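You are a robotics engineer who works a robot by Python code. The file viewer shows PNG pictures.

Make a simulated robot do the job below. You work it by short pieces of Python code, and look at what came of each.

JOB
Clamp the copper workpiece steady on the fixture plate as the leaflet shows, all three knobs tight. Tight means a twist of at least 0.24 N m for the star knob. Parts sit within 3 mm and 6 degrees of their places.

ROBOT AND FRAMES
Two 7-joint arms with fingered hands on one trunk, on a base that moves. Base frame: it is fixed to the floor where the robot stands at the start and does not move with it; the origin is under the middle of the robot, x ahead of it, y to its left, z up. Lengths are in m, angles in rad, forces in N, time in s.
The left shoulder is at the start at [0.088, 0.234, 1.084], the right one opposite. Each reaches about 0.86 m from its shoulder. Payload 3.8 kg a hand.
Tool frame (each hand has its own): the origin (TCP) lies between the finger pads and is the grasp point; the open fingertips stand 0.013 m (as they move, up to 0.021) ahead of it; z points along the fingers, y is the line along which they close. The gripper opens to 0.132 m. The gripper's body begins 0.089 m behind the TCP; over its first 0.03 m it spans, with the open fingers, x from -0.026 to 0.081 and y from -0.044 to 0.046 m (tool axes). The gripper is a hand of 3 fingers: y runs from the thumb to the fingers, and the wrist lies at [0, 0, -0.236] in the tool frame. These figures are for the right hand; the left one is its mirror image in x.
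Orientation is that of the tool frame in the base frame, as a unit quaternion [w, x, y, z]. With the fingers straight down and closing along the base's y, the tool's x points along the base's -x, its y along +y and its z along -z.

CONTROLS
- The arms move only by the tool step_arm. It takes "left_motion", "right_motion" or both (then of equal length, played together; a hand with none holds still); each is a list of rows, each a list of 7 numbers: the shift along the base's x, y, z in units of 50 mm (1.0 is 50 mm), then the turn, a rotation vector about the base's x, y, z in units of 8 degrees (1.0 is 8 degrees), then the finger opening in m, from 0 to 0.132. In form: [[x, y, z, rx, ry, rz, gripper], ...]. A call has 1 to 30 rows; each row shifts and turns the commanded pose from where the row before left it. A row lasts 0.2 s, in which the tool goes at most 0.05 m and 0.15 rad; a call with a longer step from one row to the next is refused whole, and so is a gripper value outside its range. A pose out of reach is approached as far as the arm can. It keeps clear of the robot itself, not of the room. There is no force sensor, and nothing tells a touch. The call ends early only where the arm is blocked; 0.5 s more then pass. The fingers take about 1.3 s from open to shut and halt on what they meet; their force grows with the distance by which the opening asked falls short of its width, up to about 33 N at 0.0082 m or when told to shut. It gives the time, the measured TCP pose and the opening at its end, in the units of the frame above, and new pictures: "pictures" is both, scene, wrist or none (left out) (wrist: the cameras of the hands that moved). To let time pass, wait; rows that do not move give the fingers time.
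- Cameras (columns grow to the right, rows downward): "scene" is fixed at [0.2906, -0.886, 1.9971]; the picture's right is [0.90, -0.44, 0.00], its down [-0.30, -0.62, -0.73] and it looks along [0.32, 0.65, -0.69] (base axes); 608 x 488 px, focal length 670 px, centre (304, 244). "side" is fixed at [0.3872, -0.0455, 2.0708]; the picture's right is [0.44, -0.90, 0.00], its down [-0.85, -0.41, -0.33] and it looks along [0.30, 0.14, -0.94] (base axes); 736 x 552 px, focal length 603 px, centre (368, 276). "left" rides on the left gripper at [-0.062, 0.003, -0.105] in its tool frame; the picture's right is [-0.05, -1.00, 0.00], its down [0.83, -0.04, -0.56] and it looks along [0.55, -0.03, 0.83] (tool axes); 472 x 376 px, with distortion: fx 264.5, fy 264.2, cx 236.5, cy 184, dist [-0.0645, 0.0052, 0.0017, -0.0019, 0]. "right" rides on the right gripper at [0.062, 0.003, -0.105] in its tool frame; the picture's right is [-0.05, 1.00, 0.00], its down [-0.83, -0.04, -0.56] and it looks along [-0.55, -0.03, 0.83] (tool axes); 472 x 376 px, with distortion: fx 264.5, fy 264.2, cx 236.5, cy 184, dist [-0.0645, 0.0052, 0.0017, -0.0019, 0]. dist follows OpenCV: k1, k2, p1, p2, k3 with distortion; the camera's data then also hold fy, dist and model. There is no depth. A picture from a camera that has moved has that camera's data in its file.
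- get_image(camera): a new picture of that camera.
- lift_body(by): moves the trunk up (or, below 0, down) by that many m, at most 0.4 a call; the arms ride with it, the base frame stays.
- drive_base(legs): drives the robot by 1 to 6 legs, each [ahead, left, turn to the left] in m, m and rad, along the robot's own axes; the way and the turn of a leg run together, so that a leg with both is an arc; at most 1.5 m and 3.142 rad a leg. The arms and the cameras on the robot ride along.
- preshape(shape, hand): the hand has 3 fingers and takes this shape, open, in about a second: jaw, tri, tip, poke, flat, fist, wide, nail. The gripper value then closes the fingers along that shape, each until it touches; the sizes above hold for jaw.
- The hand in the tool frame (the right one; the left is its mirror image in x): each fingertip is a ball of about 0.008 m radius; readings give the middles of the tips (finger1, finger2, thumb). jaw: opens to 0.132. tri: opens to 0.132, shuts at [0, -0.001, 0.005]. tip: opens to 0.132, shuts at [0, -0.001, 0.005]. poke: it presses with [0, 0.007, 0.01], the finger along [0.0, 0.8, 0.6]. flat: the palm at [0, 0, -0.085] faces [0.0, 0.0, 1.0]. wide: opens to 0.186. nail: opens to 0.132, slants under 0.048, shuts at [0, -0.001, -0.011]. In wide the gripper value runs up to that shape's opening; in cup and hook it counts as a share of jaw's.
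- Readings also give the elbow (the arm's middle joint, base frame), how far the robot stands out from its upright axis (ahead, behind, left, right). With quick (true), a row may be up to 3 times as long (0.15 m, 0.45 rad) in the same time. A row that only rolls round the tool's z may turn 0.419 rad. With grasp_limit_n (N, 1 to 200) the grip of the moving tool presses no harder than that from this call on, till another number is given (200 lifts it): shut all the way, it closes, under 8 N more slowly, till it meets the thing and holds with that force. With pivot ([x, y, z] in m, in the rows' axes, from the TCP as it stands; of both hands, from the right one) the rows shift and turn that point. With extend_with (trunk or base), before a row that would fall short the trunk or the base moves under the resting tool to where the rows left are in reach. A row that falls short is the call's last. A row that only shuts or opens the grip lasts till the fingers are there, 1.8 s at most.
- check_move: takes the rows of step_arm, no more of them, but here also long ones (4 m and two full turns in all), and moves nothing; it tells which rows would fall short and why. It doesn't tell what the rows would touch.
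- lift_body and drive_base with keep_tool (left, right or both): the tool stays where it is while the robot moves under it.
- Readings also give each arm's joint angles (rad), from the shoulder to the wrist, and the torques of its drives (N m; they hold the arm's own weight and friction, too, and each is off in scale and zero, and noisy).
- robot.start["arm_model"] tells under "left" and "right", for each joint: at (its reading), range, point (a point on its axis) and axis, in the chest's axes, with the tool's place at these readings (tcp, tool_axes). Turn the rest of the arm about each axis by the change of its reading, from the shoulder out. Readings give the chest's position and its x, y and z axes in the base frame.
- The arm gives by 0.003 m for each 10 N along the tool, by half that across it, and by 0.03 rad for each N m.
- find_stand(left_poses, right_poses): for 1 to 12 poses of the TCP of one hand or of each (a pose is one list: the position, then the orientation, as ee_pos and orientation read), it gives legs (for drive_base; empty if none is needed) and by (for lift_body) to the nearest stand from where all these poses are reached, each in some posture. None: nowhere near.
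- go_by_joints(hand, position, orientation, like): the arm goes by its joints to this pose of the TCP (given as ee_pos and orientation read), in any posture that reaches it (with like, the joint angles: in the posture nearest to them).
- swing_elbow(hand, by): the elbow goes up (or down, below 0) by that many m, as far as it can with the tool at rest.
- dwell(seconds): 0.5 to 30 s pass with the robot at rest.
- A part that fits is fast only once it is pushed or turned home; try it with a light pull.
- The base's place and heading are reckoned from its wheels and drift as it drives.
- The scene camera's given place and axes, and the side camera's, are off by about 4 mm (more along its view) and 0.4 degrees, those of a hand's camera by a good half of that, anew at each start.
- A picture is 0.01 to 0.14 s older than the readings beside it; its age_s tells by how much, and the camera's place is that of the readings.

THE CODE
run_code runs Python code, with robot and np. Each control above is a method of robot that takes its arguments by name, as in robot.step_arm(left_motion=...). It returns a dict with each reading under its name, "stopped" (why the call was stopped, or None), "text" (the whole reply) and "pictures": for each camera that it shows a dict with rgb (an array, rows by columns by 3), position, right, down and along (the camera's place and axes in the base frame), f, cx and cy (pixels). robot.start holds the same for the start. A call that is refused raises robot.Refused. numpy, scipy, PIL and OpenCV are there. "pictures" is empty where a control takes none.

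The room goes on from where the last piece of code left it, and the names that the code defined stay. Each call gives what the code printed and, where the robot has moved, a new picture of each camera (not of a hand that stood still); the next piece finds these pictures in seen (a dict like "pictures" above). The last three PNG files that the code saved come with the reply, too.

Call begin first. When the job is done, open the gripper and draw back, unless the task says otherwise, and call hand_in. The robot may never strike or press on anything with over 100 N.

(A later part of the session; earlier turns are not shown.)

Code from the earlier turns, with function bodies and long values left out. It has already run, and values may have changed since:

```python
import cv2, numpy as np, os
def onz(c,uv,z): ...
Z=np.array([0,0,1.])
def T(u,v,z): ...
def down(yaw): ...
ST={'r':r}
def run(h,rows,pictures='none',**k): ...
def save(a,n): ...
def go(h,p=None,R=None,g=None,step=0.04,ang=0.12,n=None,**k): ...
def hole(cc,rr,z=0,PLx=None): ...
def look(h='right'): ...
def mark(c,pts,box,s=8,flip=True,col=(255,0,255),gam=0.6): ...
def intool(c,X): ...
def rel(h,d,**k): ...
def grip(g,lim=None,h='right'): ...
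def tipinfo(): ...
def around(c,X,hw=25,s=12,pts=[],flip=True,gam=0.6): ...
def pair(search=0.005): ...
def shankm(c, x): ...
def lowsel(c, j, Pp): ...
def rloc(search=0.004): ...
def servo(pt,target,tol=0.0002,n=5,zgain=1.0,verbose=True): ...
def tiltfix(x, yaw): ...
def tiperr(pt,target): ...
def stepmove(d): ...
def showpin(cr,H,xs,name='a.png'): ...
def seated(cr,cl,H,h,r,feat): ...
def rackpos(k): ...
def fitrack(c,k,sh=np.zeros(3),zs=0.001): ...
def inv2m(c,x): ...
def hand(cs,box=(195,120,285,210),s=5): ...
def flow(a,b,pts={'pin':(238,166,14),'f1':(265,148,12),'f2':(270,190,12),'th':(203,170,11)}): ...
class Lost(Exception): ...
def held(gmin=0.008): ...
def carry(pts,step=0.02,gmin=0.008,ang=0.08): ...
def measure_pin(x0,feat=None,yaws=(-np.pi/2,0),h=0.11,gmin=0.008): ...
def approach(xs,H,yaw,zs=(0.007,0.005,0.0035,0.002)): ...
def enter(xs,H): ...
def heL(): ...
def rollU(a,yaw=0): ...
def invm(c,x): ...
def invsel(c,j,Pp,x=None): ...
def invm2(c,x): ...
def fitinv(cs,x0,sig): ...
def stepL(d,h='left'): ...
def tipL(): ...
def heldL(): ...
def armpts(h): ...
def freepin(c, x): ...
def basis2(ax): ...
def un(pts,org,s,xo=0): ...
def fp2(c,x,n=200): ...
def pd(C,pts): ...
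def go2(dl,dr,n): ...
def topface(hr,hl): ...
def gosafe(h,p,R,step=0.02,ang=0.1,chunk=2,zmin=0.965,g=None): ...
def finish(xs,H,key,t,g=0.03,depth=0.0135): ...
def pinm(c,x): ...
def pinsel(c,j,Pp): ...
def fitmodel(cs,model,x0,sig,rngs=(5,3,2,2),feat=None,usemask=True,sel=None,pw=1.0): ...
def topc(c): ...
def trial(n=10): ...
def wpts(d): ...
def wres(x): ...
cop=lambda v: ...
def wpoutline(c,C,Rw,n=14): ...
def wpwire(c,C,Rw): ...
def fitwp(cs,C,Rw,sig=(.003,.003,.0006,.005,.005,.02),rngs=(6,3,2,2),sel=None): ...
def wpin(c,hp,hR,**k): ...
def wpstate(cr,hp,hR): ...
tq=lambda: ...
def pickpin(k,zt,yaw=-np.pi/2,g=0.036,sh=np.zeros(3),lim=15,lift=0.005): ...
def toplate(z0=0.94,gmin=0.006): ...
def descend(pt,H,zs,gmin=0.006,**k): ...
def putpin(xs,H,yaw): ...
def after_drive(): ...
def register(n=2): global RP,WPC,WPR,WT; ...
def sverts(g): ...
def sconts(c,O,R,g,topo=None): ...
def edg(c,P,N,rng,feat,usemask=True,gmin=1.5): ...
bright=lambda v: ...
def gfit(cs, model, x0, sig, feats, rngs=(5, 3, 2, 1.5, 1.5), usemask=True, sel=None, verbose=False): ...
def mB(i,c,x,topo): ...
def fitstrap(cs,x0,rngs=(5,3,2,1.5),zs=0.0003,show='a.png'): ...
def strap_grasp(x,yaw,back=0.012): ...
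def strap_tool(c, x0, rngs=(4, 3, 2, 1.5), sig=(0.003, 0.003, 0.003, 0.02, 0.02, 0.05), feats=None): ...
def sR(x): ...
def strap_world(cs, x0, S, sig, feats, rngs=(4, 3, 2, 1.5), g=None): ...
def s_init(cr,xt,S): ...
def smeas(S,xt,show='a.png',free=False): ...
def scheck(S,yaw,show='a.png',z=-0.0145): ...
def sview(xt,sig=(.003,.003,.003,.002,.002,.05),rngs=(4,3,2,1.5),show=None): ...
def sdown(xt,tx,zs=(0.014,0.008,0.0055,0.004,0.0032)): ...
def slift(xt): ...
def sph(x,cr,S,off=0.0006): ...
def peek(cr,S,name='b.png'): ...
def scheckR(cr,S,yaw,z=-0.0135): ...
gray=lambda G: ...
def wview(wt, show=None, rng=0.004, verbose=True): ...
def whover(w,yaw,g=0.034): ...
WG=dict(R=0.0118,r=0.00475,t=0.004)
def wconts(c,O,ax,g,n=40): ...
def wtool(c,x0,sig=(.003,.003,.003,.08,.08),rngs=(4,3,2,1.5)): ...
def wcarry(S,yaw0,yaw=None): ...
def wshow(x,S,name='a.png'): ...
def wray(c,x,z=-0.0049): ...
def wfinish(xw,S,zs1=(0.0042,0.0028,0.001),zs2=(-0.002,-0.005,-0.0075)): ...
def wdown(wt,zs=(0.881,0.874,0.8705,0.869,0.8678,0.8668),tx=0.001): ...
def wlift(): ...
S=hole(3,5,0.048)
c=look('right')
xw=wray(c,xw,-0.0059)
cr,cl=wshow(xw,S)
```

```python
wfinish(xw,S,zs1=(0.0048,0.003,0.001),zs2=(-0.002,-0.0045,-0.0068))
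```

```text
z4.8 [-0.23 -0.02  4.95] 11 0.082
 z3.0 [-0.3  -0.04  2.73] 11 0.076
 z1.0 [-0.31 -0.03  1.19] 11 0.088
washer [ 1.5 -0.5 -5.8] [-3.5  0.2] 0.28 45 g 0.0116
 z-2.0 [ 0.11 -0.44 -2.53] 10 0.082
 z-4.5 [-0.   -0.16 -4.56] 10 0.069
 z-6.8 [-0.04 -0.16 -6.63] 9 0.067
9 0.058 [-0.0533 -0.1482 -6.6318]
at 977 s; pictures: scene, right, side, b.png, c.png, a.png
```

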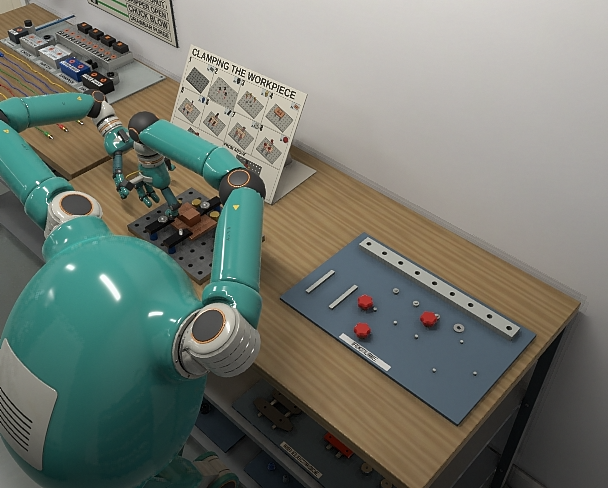

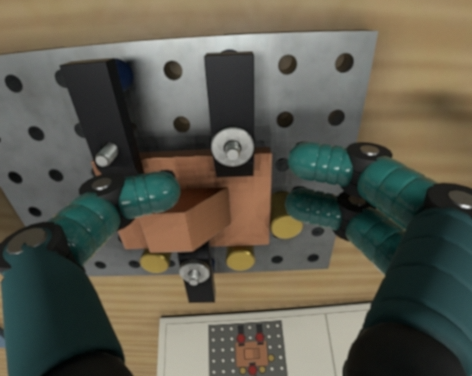

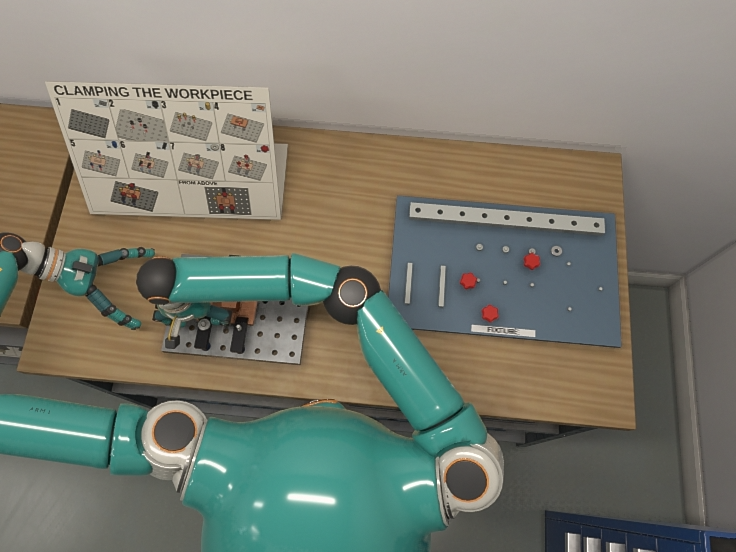

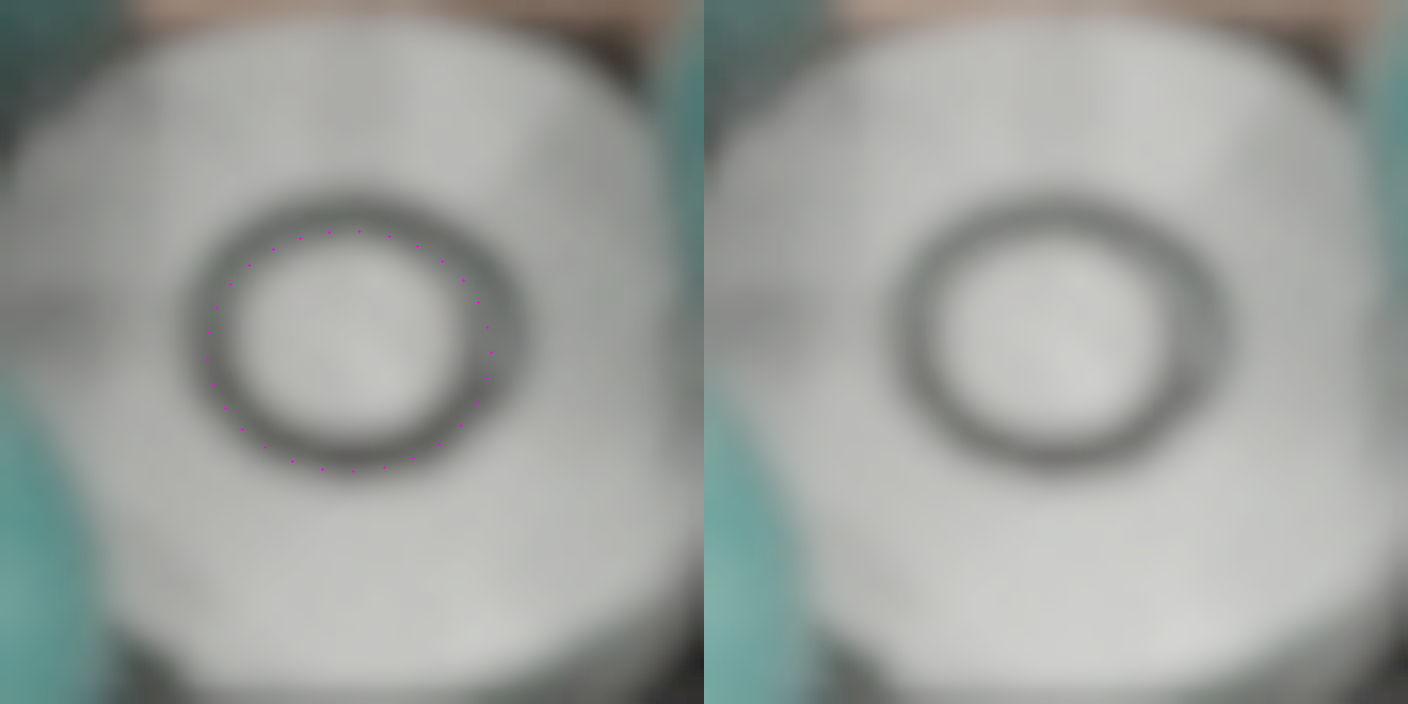

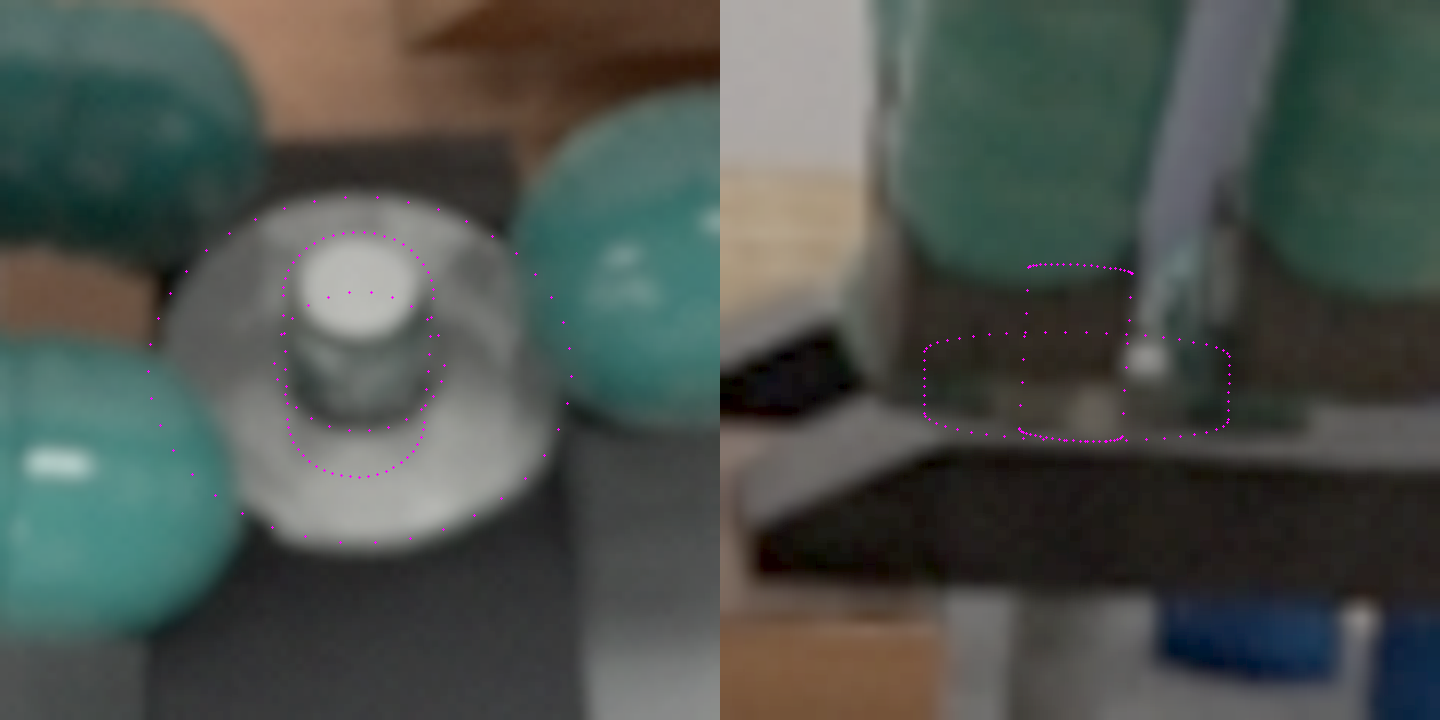

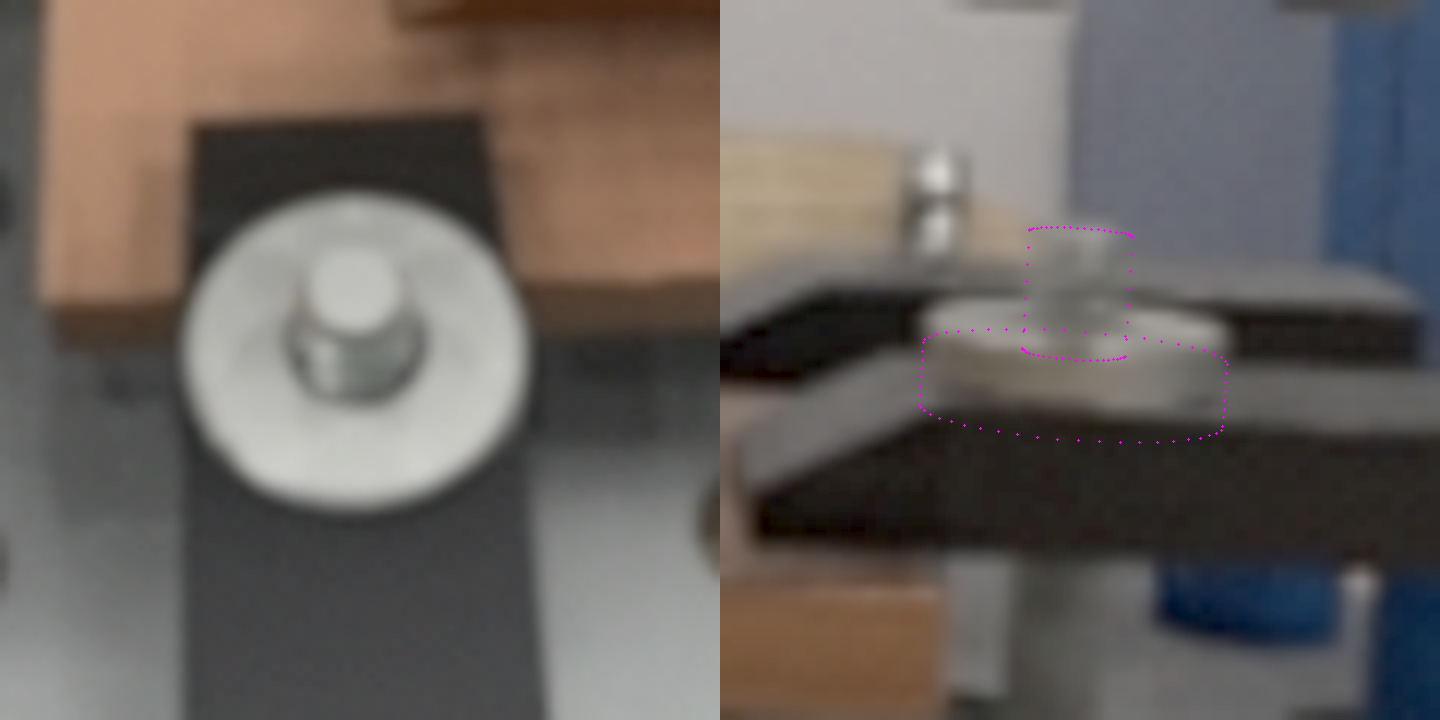

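```python
go('right',T(0.65,0.02,0.97),down(0));go('right',T(0.78,-0.3,0.95),down(-0.2));go('right',T(0.857,-0.543,0.93),down(-0.4))
wt=whover((0.858,-0.543),-0.40,g=0.032);tipinfo()
wt=wview(np.array([wt[0]+0.0013,wt[1],0.0182]))
c=look('right');save(mark(c,[],(0,0,472,376),3),'b.png')
```

```text
every row is in reach
outer [ 0.2  1.5 20.8] 11.7 hole [ 0.3  1.4 20.8] 4.7 z 0.893 0.8927 [17.4   9.96  6.75 -3.53]
g 0.0323 tips [[11.7, 24.2, -10.1], [-12.2, 24.3, -10.6], [0.2, -25.9, -12.2]] err (array([-1.3, -0.4, -0.3]), array([0.04, 0.11, 0.17]))
outer [ 1.5  1.5 18.2] 11.45 hole [ 1.7  1.5 18.2] 4.61 z 0.893 0.8927 [17.4   9.96  6.75 -3.53]
at 985 s; pictures: scene, right, side, a.png, b.png
```

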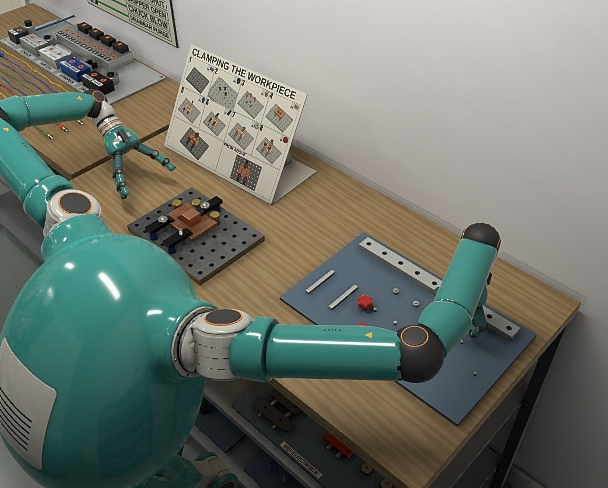

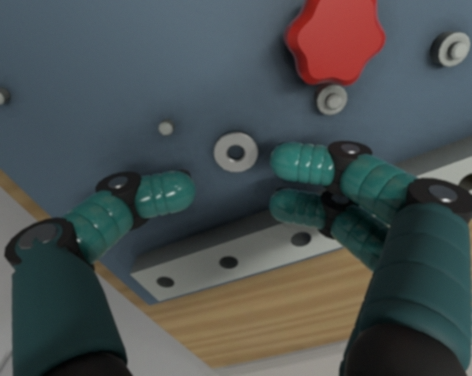

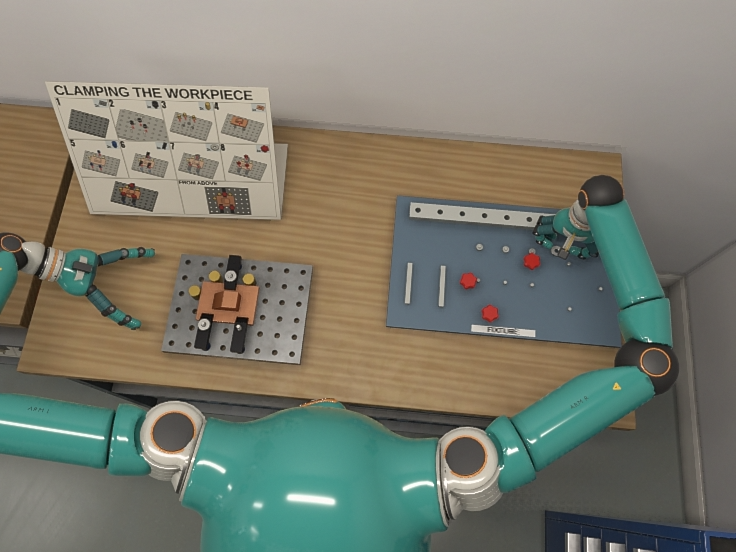

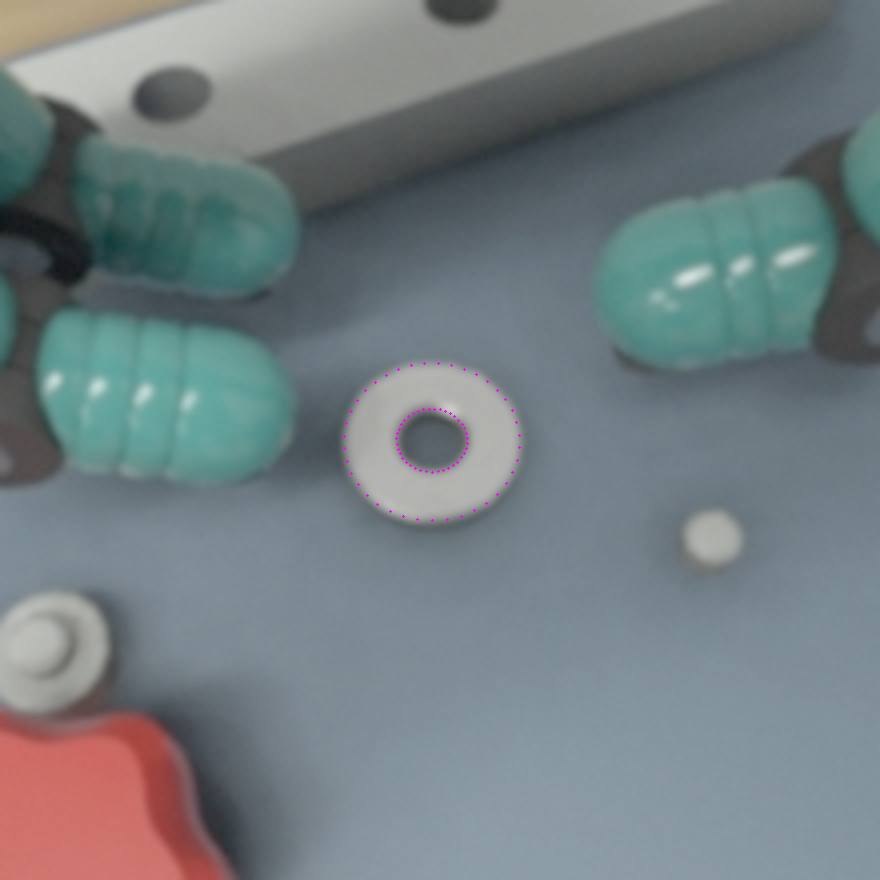

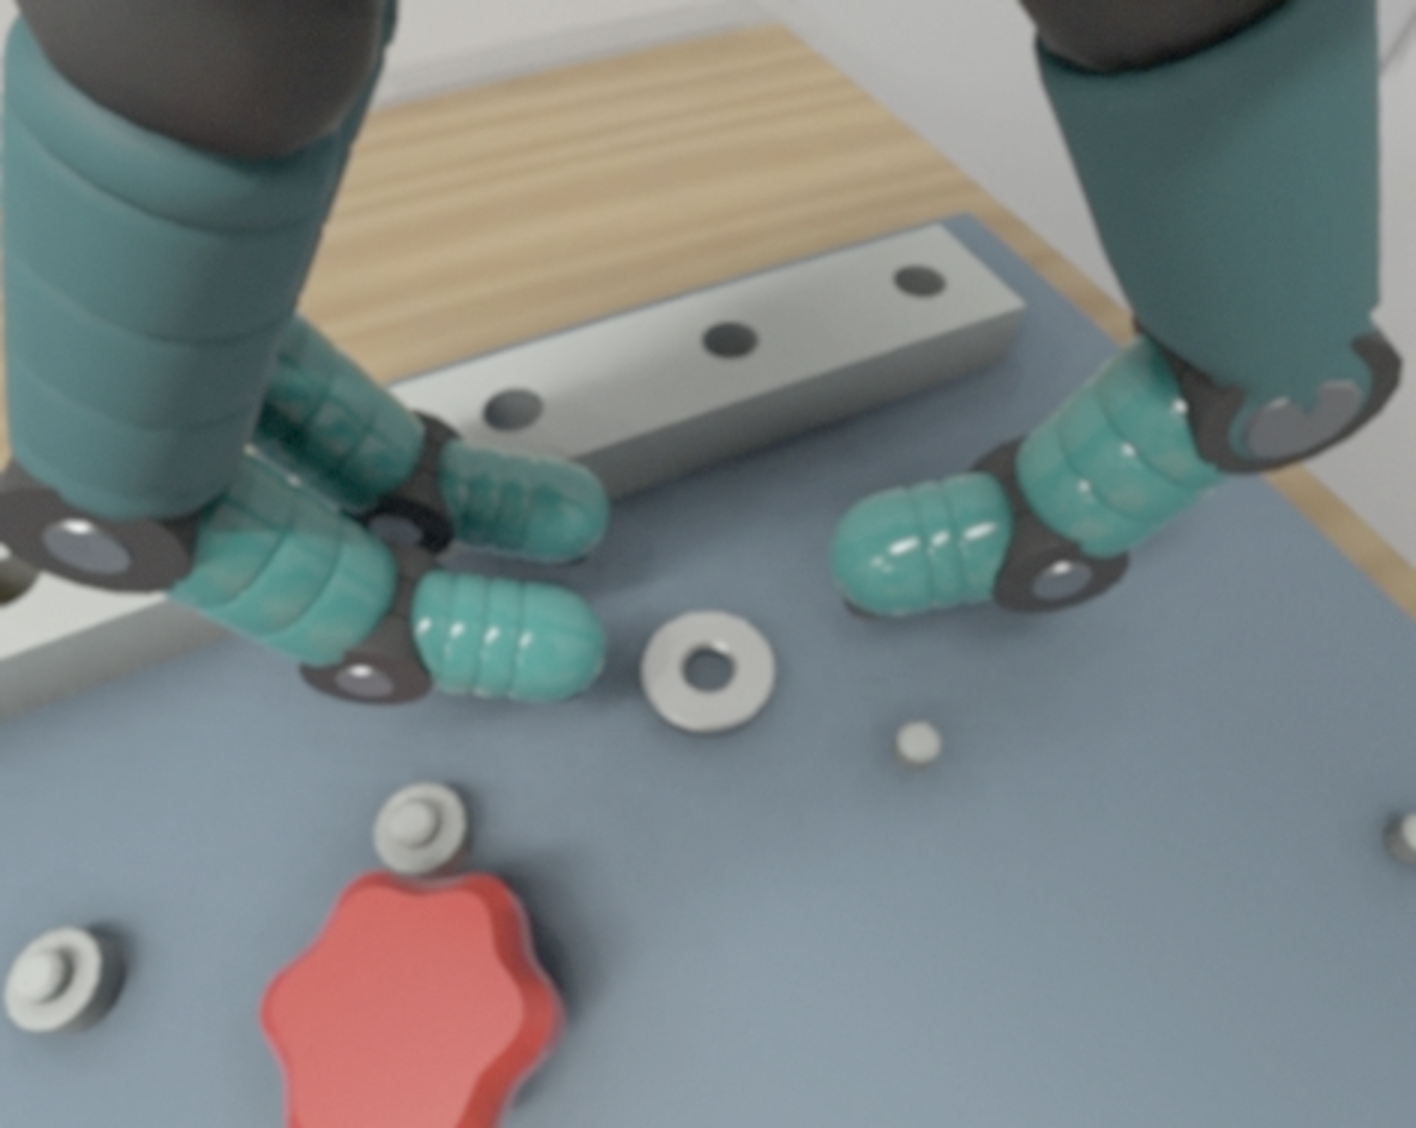

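```python
def px(q): return np.array([471.5-q[0]/3,375.5-q[1]/3])
zt=c['tp'][2]-0.0232
for nm,q,h in (('seat',(421,828),0.008),('seatpin',(412,823),0.013),('peg',(918,743),0.006),('rail',(220,630),0),('rail',(620,497),0),('rail',(10,712),0)):
    print(nm,(intool(c,onz(c,px(q),zt+h))*1e3).round(1))
o=intool(c,np.array(c['position']))
for nm,q,x in (('f1 joint',(363,682),0.021),('f2 joint',(410,535),-0.003),('th joint',(1062,578),0.010),('f1 mid',(88,545),0.0225)):
    p=intool(c,onz(c,px(q),zt));print(nm,((o+(p-o)*(x-o[0])/(p[0]-o[0]))*1e3).round(1))
```

```text
seat [28.1 47.3 15.2]
seatpin [28.8 47.  10.2]
peg [ 17.8 -32.1  17.3]
rail [-14.   94.9  23. ]
rail [-41.9  17.5  23. ]
rail [  1.9 131.7  23. ]
f1 joint [ 21.  44. -21.]
f2 joint [ -3.   42.7 -18.2]
th joint [ 10. -45. -19.]
f1 mid [ 22.5  57.  -52.4]
at 985 s; pictures: none, as the robot has not moved
```

```python
go('right',R=down(-0.45));robot.dwell(seconds=0.5)
wt=wview(wt)
wt=wdown(wt,zs=(0.883,0.876,0.872,0.869,0.8678,0.8668));tipinfo()
```

```text
outer [ 1.6  1.4 18.2] 11.44 hole [ 1.8  1.4 18.2] 4.6 z 0.893 0.8923 [16.99  9.76  6.85 -3.31]
outer [0.7 0.4 8.2] 11.5 hole [0.7 0.4 8.2] 4.68 z 0.883 0.8829 [18.16 11.51  6.78 -3.65]
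outer [0.9 0.4 1.2] 11.46 hole [0.9 0.4 1.2] 4.71 z 0.876 0.876 [17.54 10.79  6.89 -3.38]
outer [ 0.9  0.5 -2.8] 11.43 hole [ 1.   0.5 -2.8] 4.65 z 0.872 0.8719 [16.87 11.37  6.65 -3.24]
outer [ 0.8  0.4 -5.8] 11.41 hole [ 1.   0.5 -5.8] 4.62 z 0.869 0.8685 [17.3  10.43  6.68 -3.29]
outer [ 0.8  0.4 -7. ] 11.4 hole [ 1.   0.5 -7. ] 4.62 z 0.8678 0.8687 [17.59 10.68  6.65 -3.36]
outer [ 1.2  0.3 -8. ] 11.35 hole [ 1.3  0.4 -8. ] 4.59 z 0.8668 0.8682 [16.04 10.88  6.17 -3.22]
g 0.0322 tips [[11.7, 24.2, -10.1], [-12.2, 24.3, -10.6], [0.3, -25.3, -12.1]] err (array([ 0. , -1. ,  1.4]), array([0.05, 0.11, 0.17]))
at 992 s; pictures: scene, right, side, a.png
```

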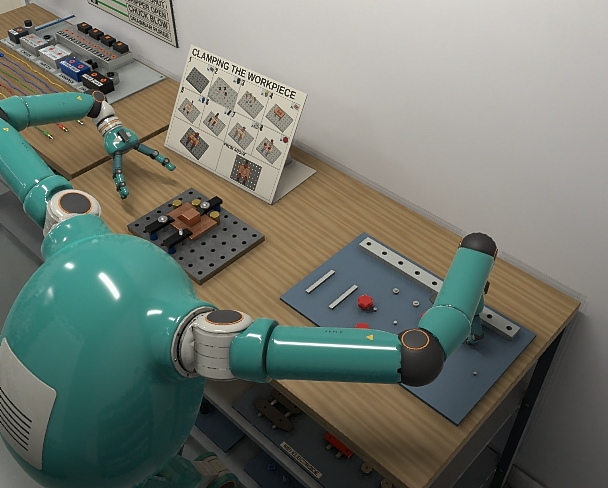

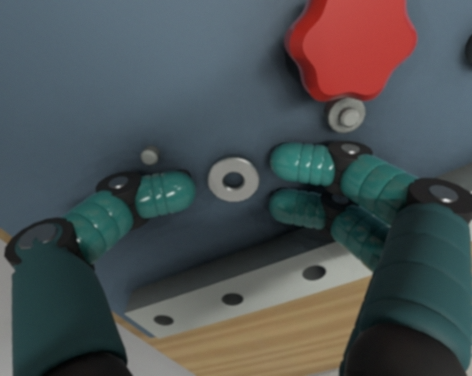

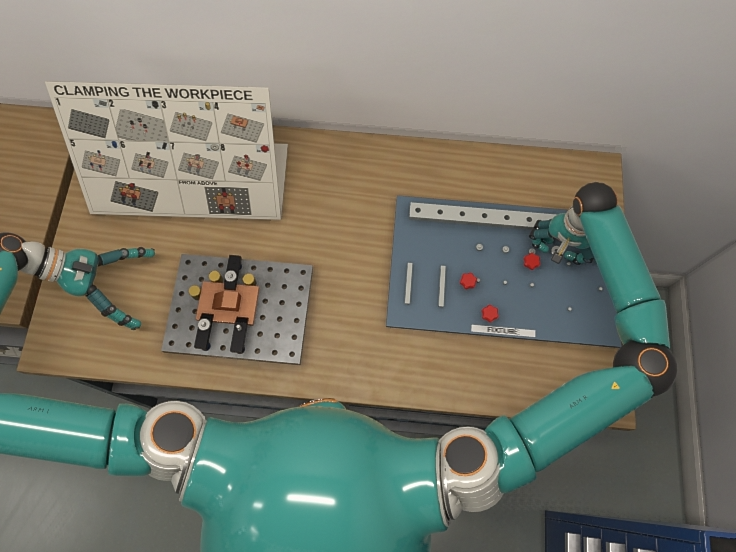

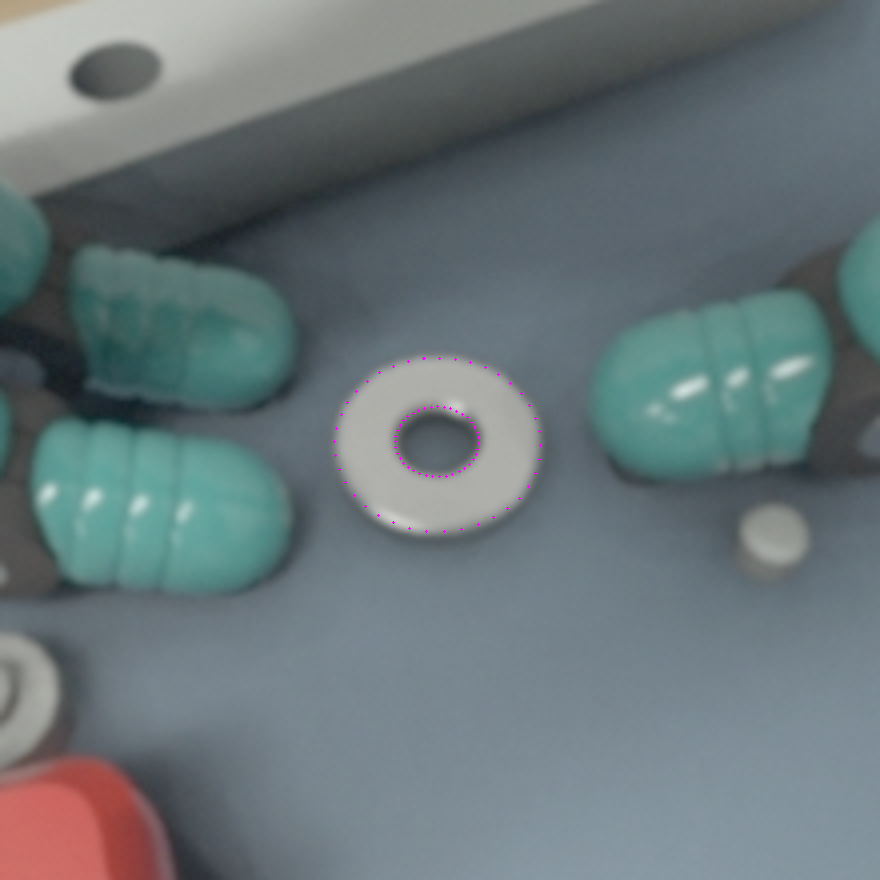

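```python
xw=wlift()
S=hole(5,5,0.048)
if 0.010<ST['r']['right_gripper_width']<0.015 and xw[2]<-0.003:
    wcarry(S,-0.45)
    c=look('right');xw,P=wtool(c,xw,sig=(.003,.003,.002,.04,.04));o=intool(c,np.array(c['position']))
    zz=o[2]+(xw[2]-o[2])*(0.0015-o[0])/(xw[0]-o[0]);xw=wray(c,xw,zz);print(xw);cr,cl=wshow(xw,S,'b.png')
```

```text
g 0.0119 tips [[12.1, 14.9, -9.9], [-12.3, 10.1, -10.9], [-1.1, -17.6, -11.8]] err (array([ 0.5, -0.8,  0.1]), array([-0.06,  0.15,  0.17]))
g 0.0109 tips [[12.1, 14.9, -9.9], [-12.3, 11.0, -11.0], [0.3, -17.8, -11.3]] err (array([-2. , -1.6,  0. ]), array([-0.06,  0.15,  0.17]))
washer [ 2.2 -0.9 -5. ] [ 0.4 -0.8] 0.22 41 g 0.0109
every row is in reach
 g 0.0118 g 0.0118 g 0.0115 g 0.0115 g 0.0115 g 0.0108
washer [ 1.9 -0.8 -5. ] [-0.5  1.4] 0.31 44 g 0.0108
[ 0.0015 -0.0009 -0.0044 -0.0086  0.0242]
17 0.081 [-0.9749 -1.9518 22.9376]
at 1011 s; pictures: scene, right, side, a.png, b.png
```

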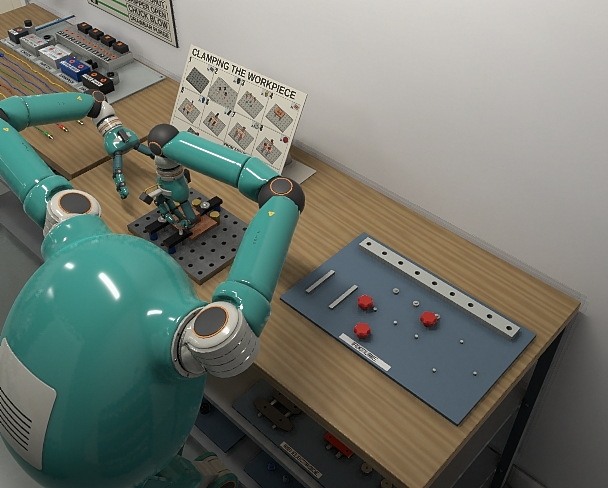

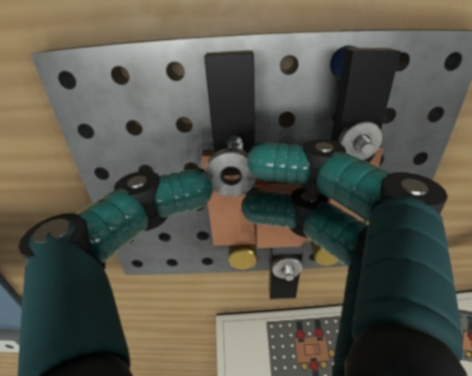

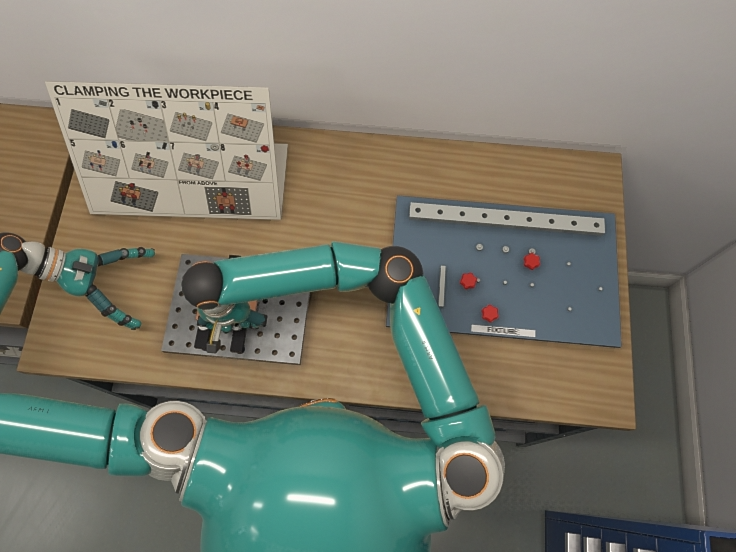

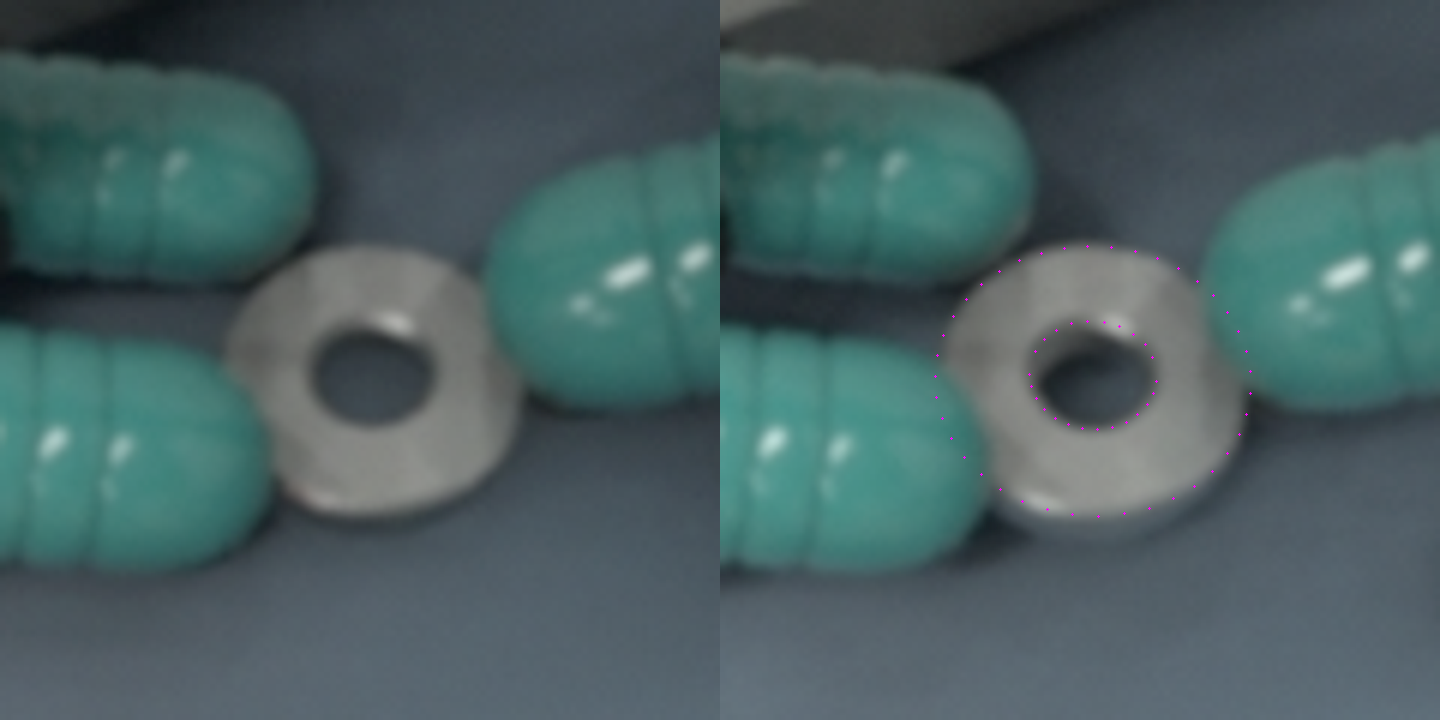

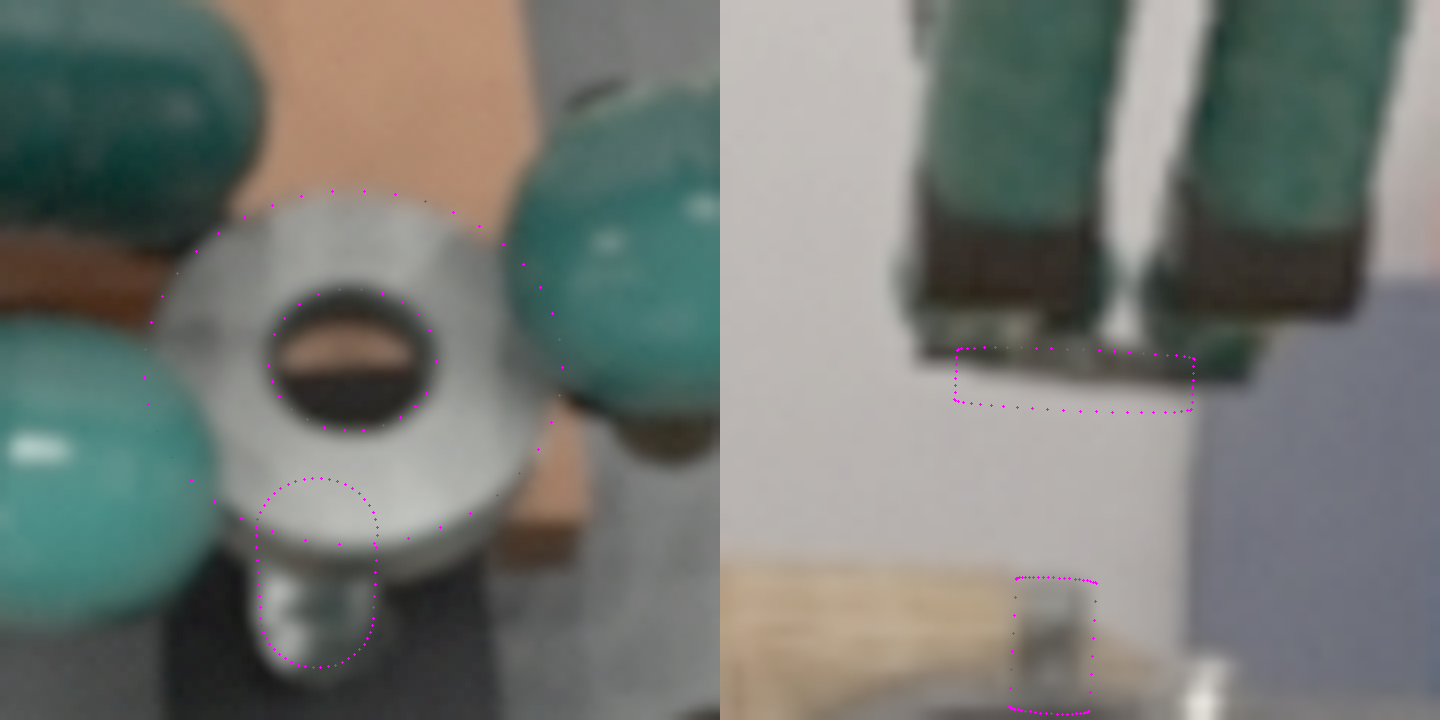

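```python
xw=wray(c,xw,-0.0062);print(xw)
cr,e=descend(xw[:3],S,[0.018,0.013,0.010,0.008,0.0062],gain=0.9,gmin=0.007)
cr,cl=wshow(xw,S);peek(cr,S)
```

```text
[ 0.0026 -0.0008 -0.0062 -0.0086  0.0242]
 z18.0 [-0.21 -0.61 18.75] 16 0.08
 z13.0 [-0.21 -0.56 13.42] 16 0.074
 z10.0 [-0.13 -0.5   9.82] 16 0.08
 z8.0 [-0.01 -0.46  8.31] 17 0.079
 z6.2 [-0.11 -0.46  6.16] 17 0.082
17 0.083 [-0.1073 -0.4495  6.1652]
at 1016 s; pictures: scene, right, side, a.png, b.png
```

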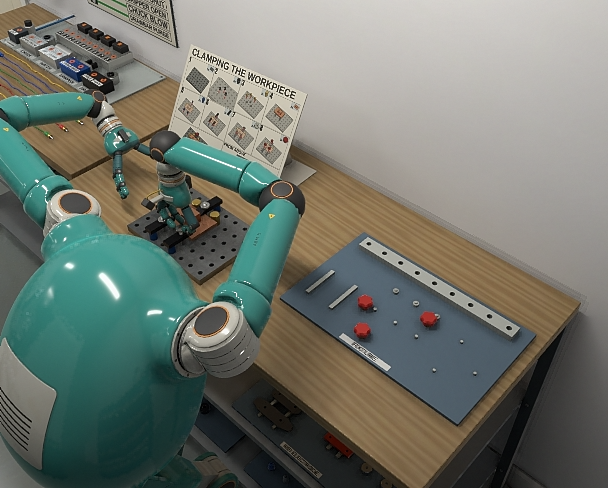

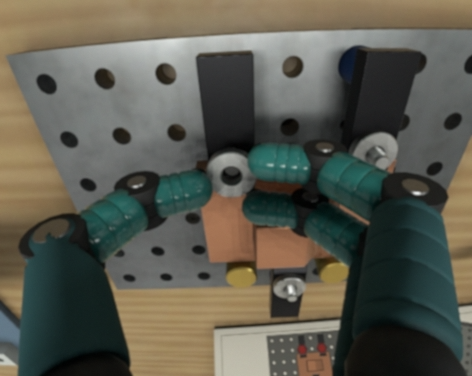

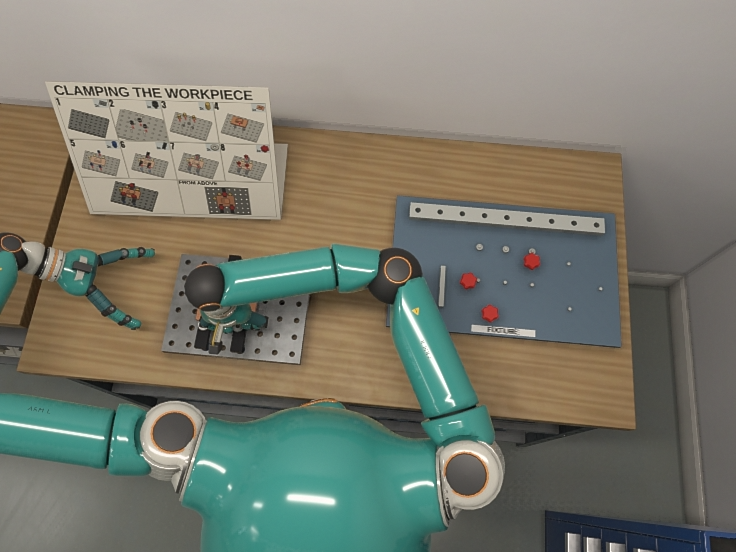

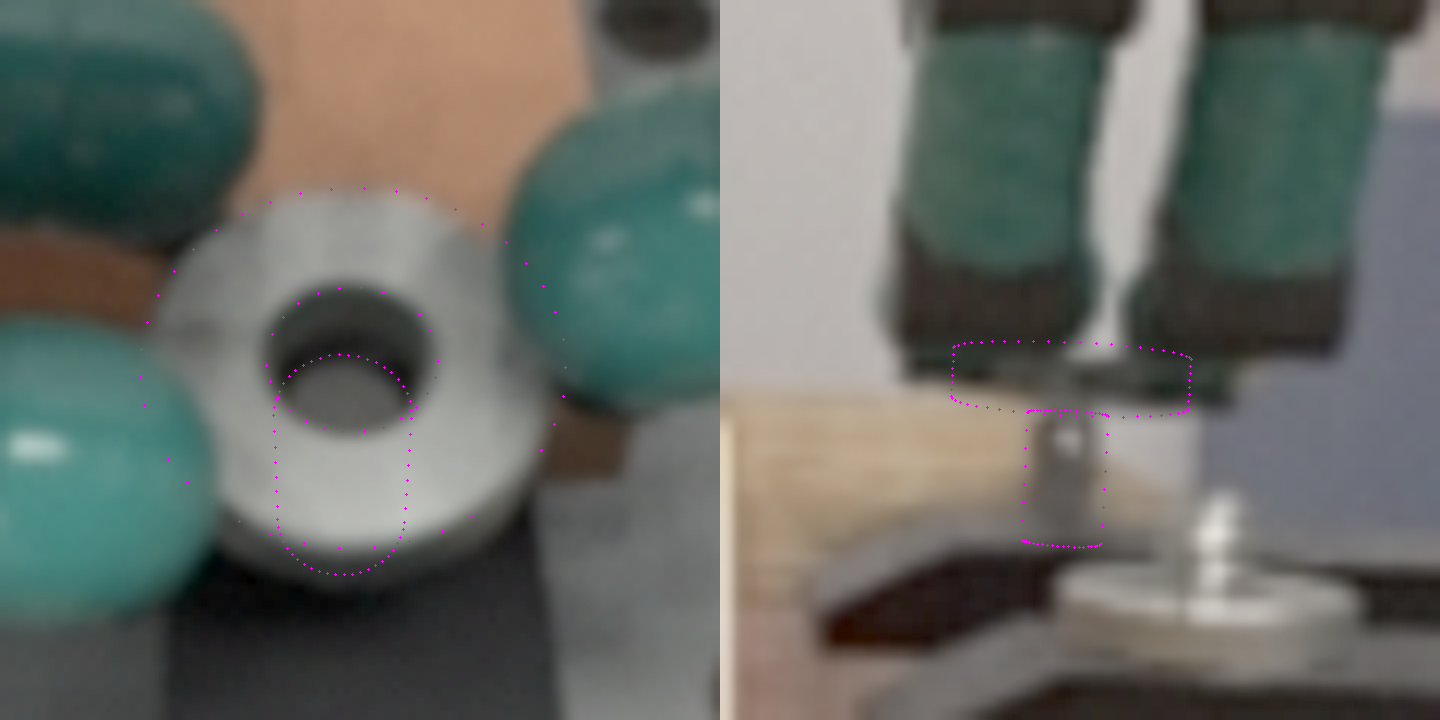

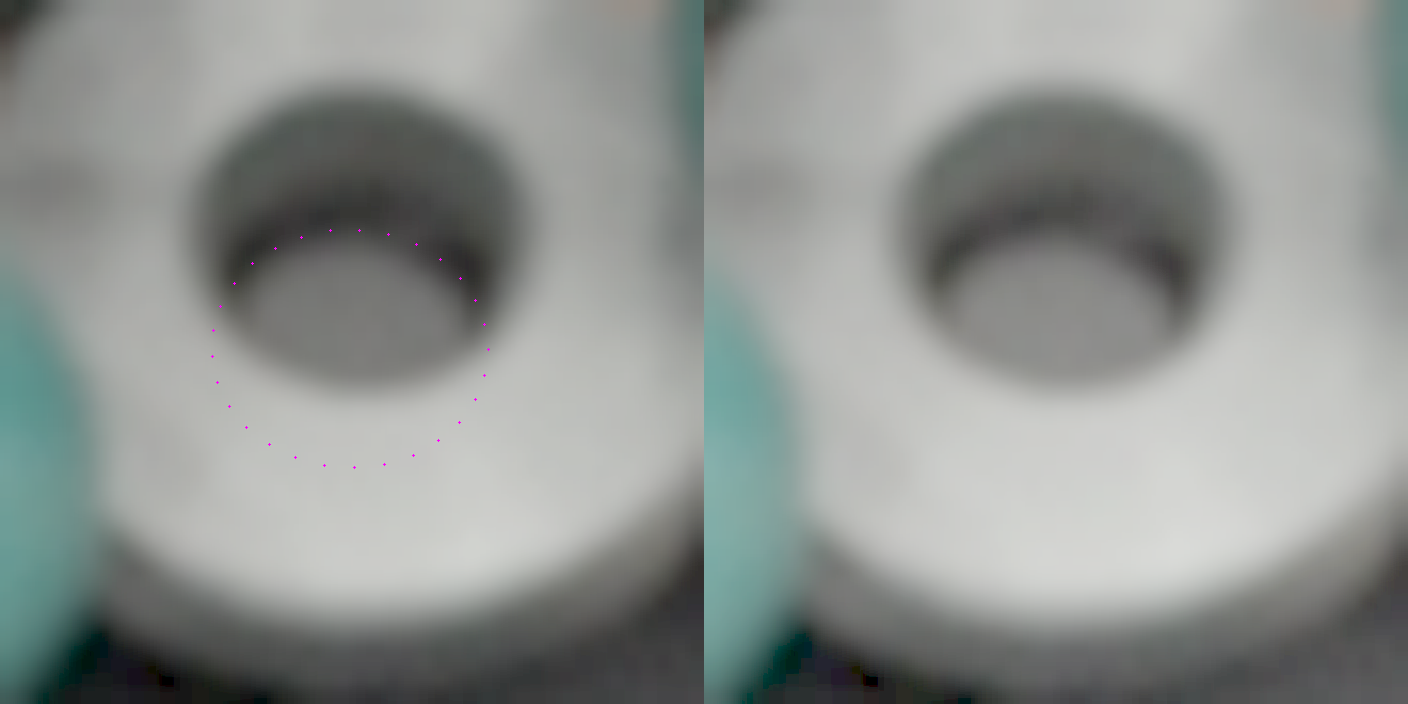

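```python
wfinish(xw,S+T(0,-0.0003,0),zs1=(0.0048,0.003,0.001),zs2=(-0.002,-0.0045,-0.0066))
```

```text
z4.8 [-0.16 -0.2   4.07] 17 0.088
 z3.0 [-0.23 -0.2   2.97] 17 0.091
 z1.0 [-0.15 -0.22  1.42] 17 0.099
washer [ 2.6 -0.7 -6.2] [-0.6  1.5] 0.39 45 g 0.0115
 z-2.0 [-0.33 -0.4  -2.5 ] 15 0.073
 z-4.5 [-0.35 -0.39 -4.55] 16 0.092
 z-6.6 [-0.26 -0.37 -6.02] 15 0.072
15 0.069 [-0.2634 -0.3783 -6.0026]
at 1025 s; pictures: scene, right, side, b.png, c.png, a.png
```

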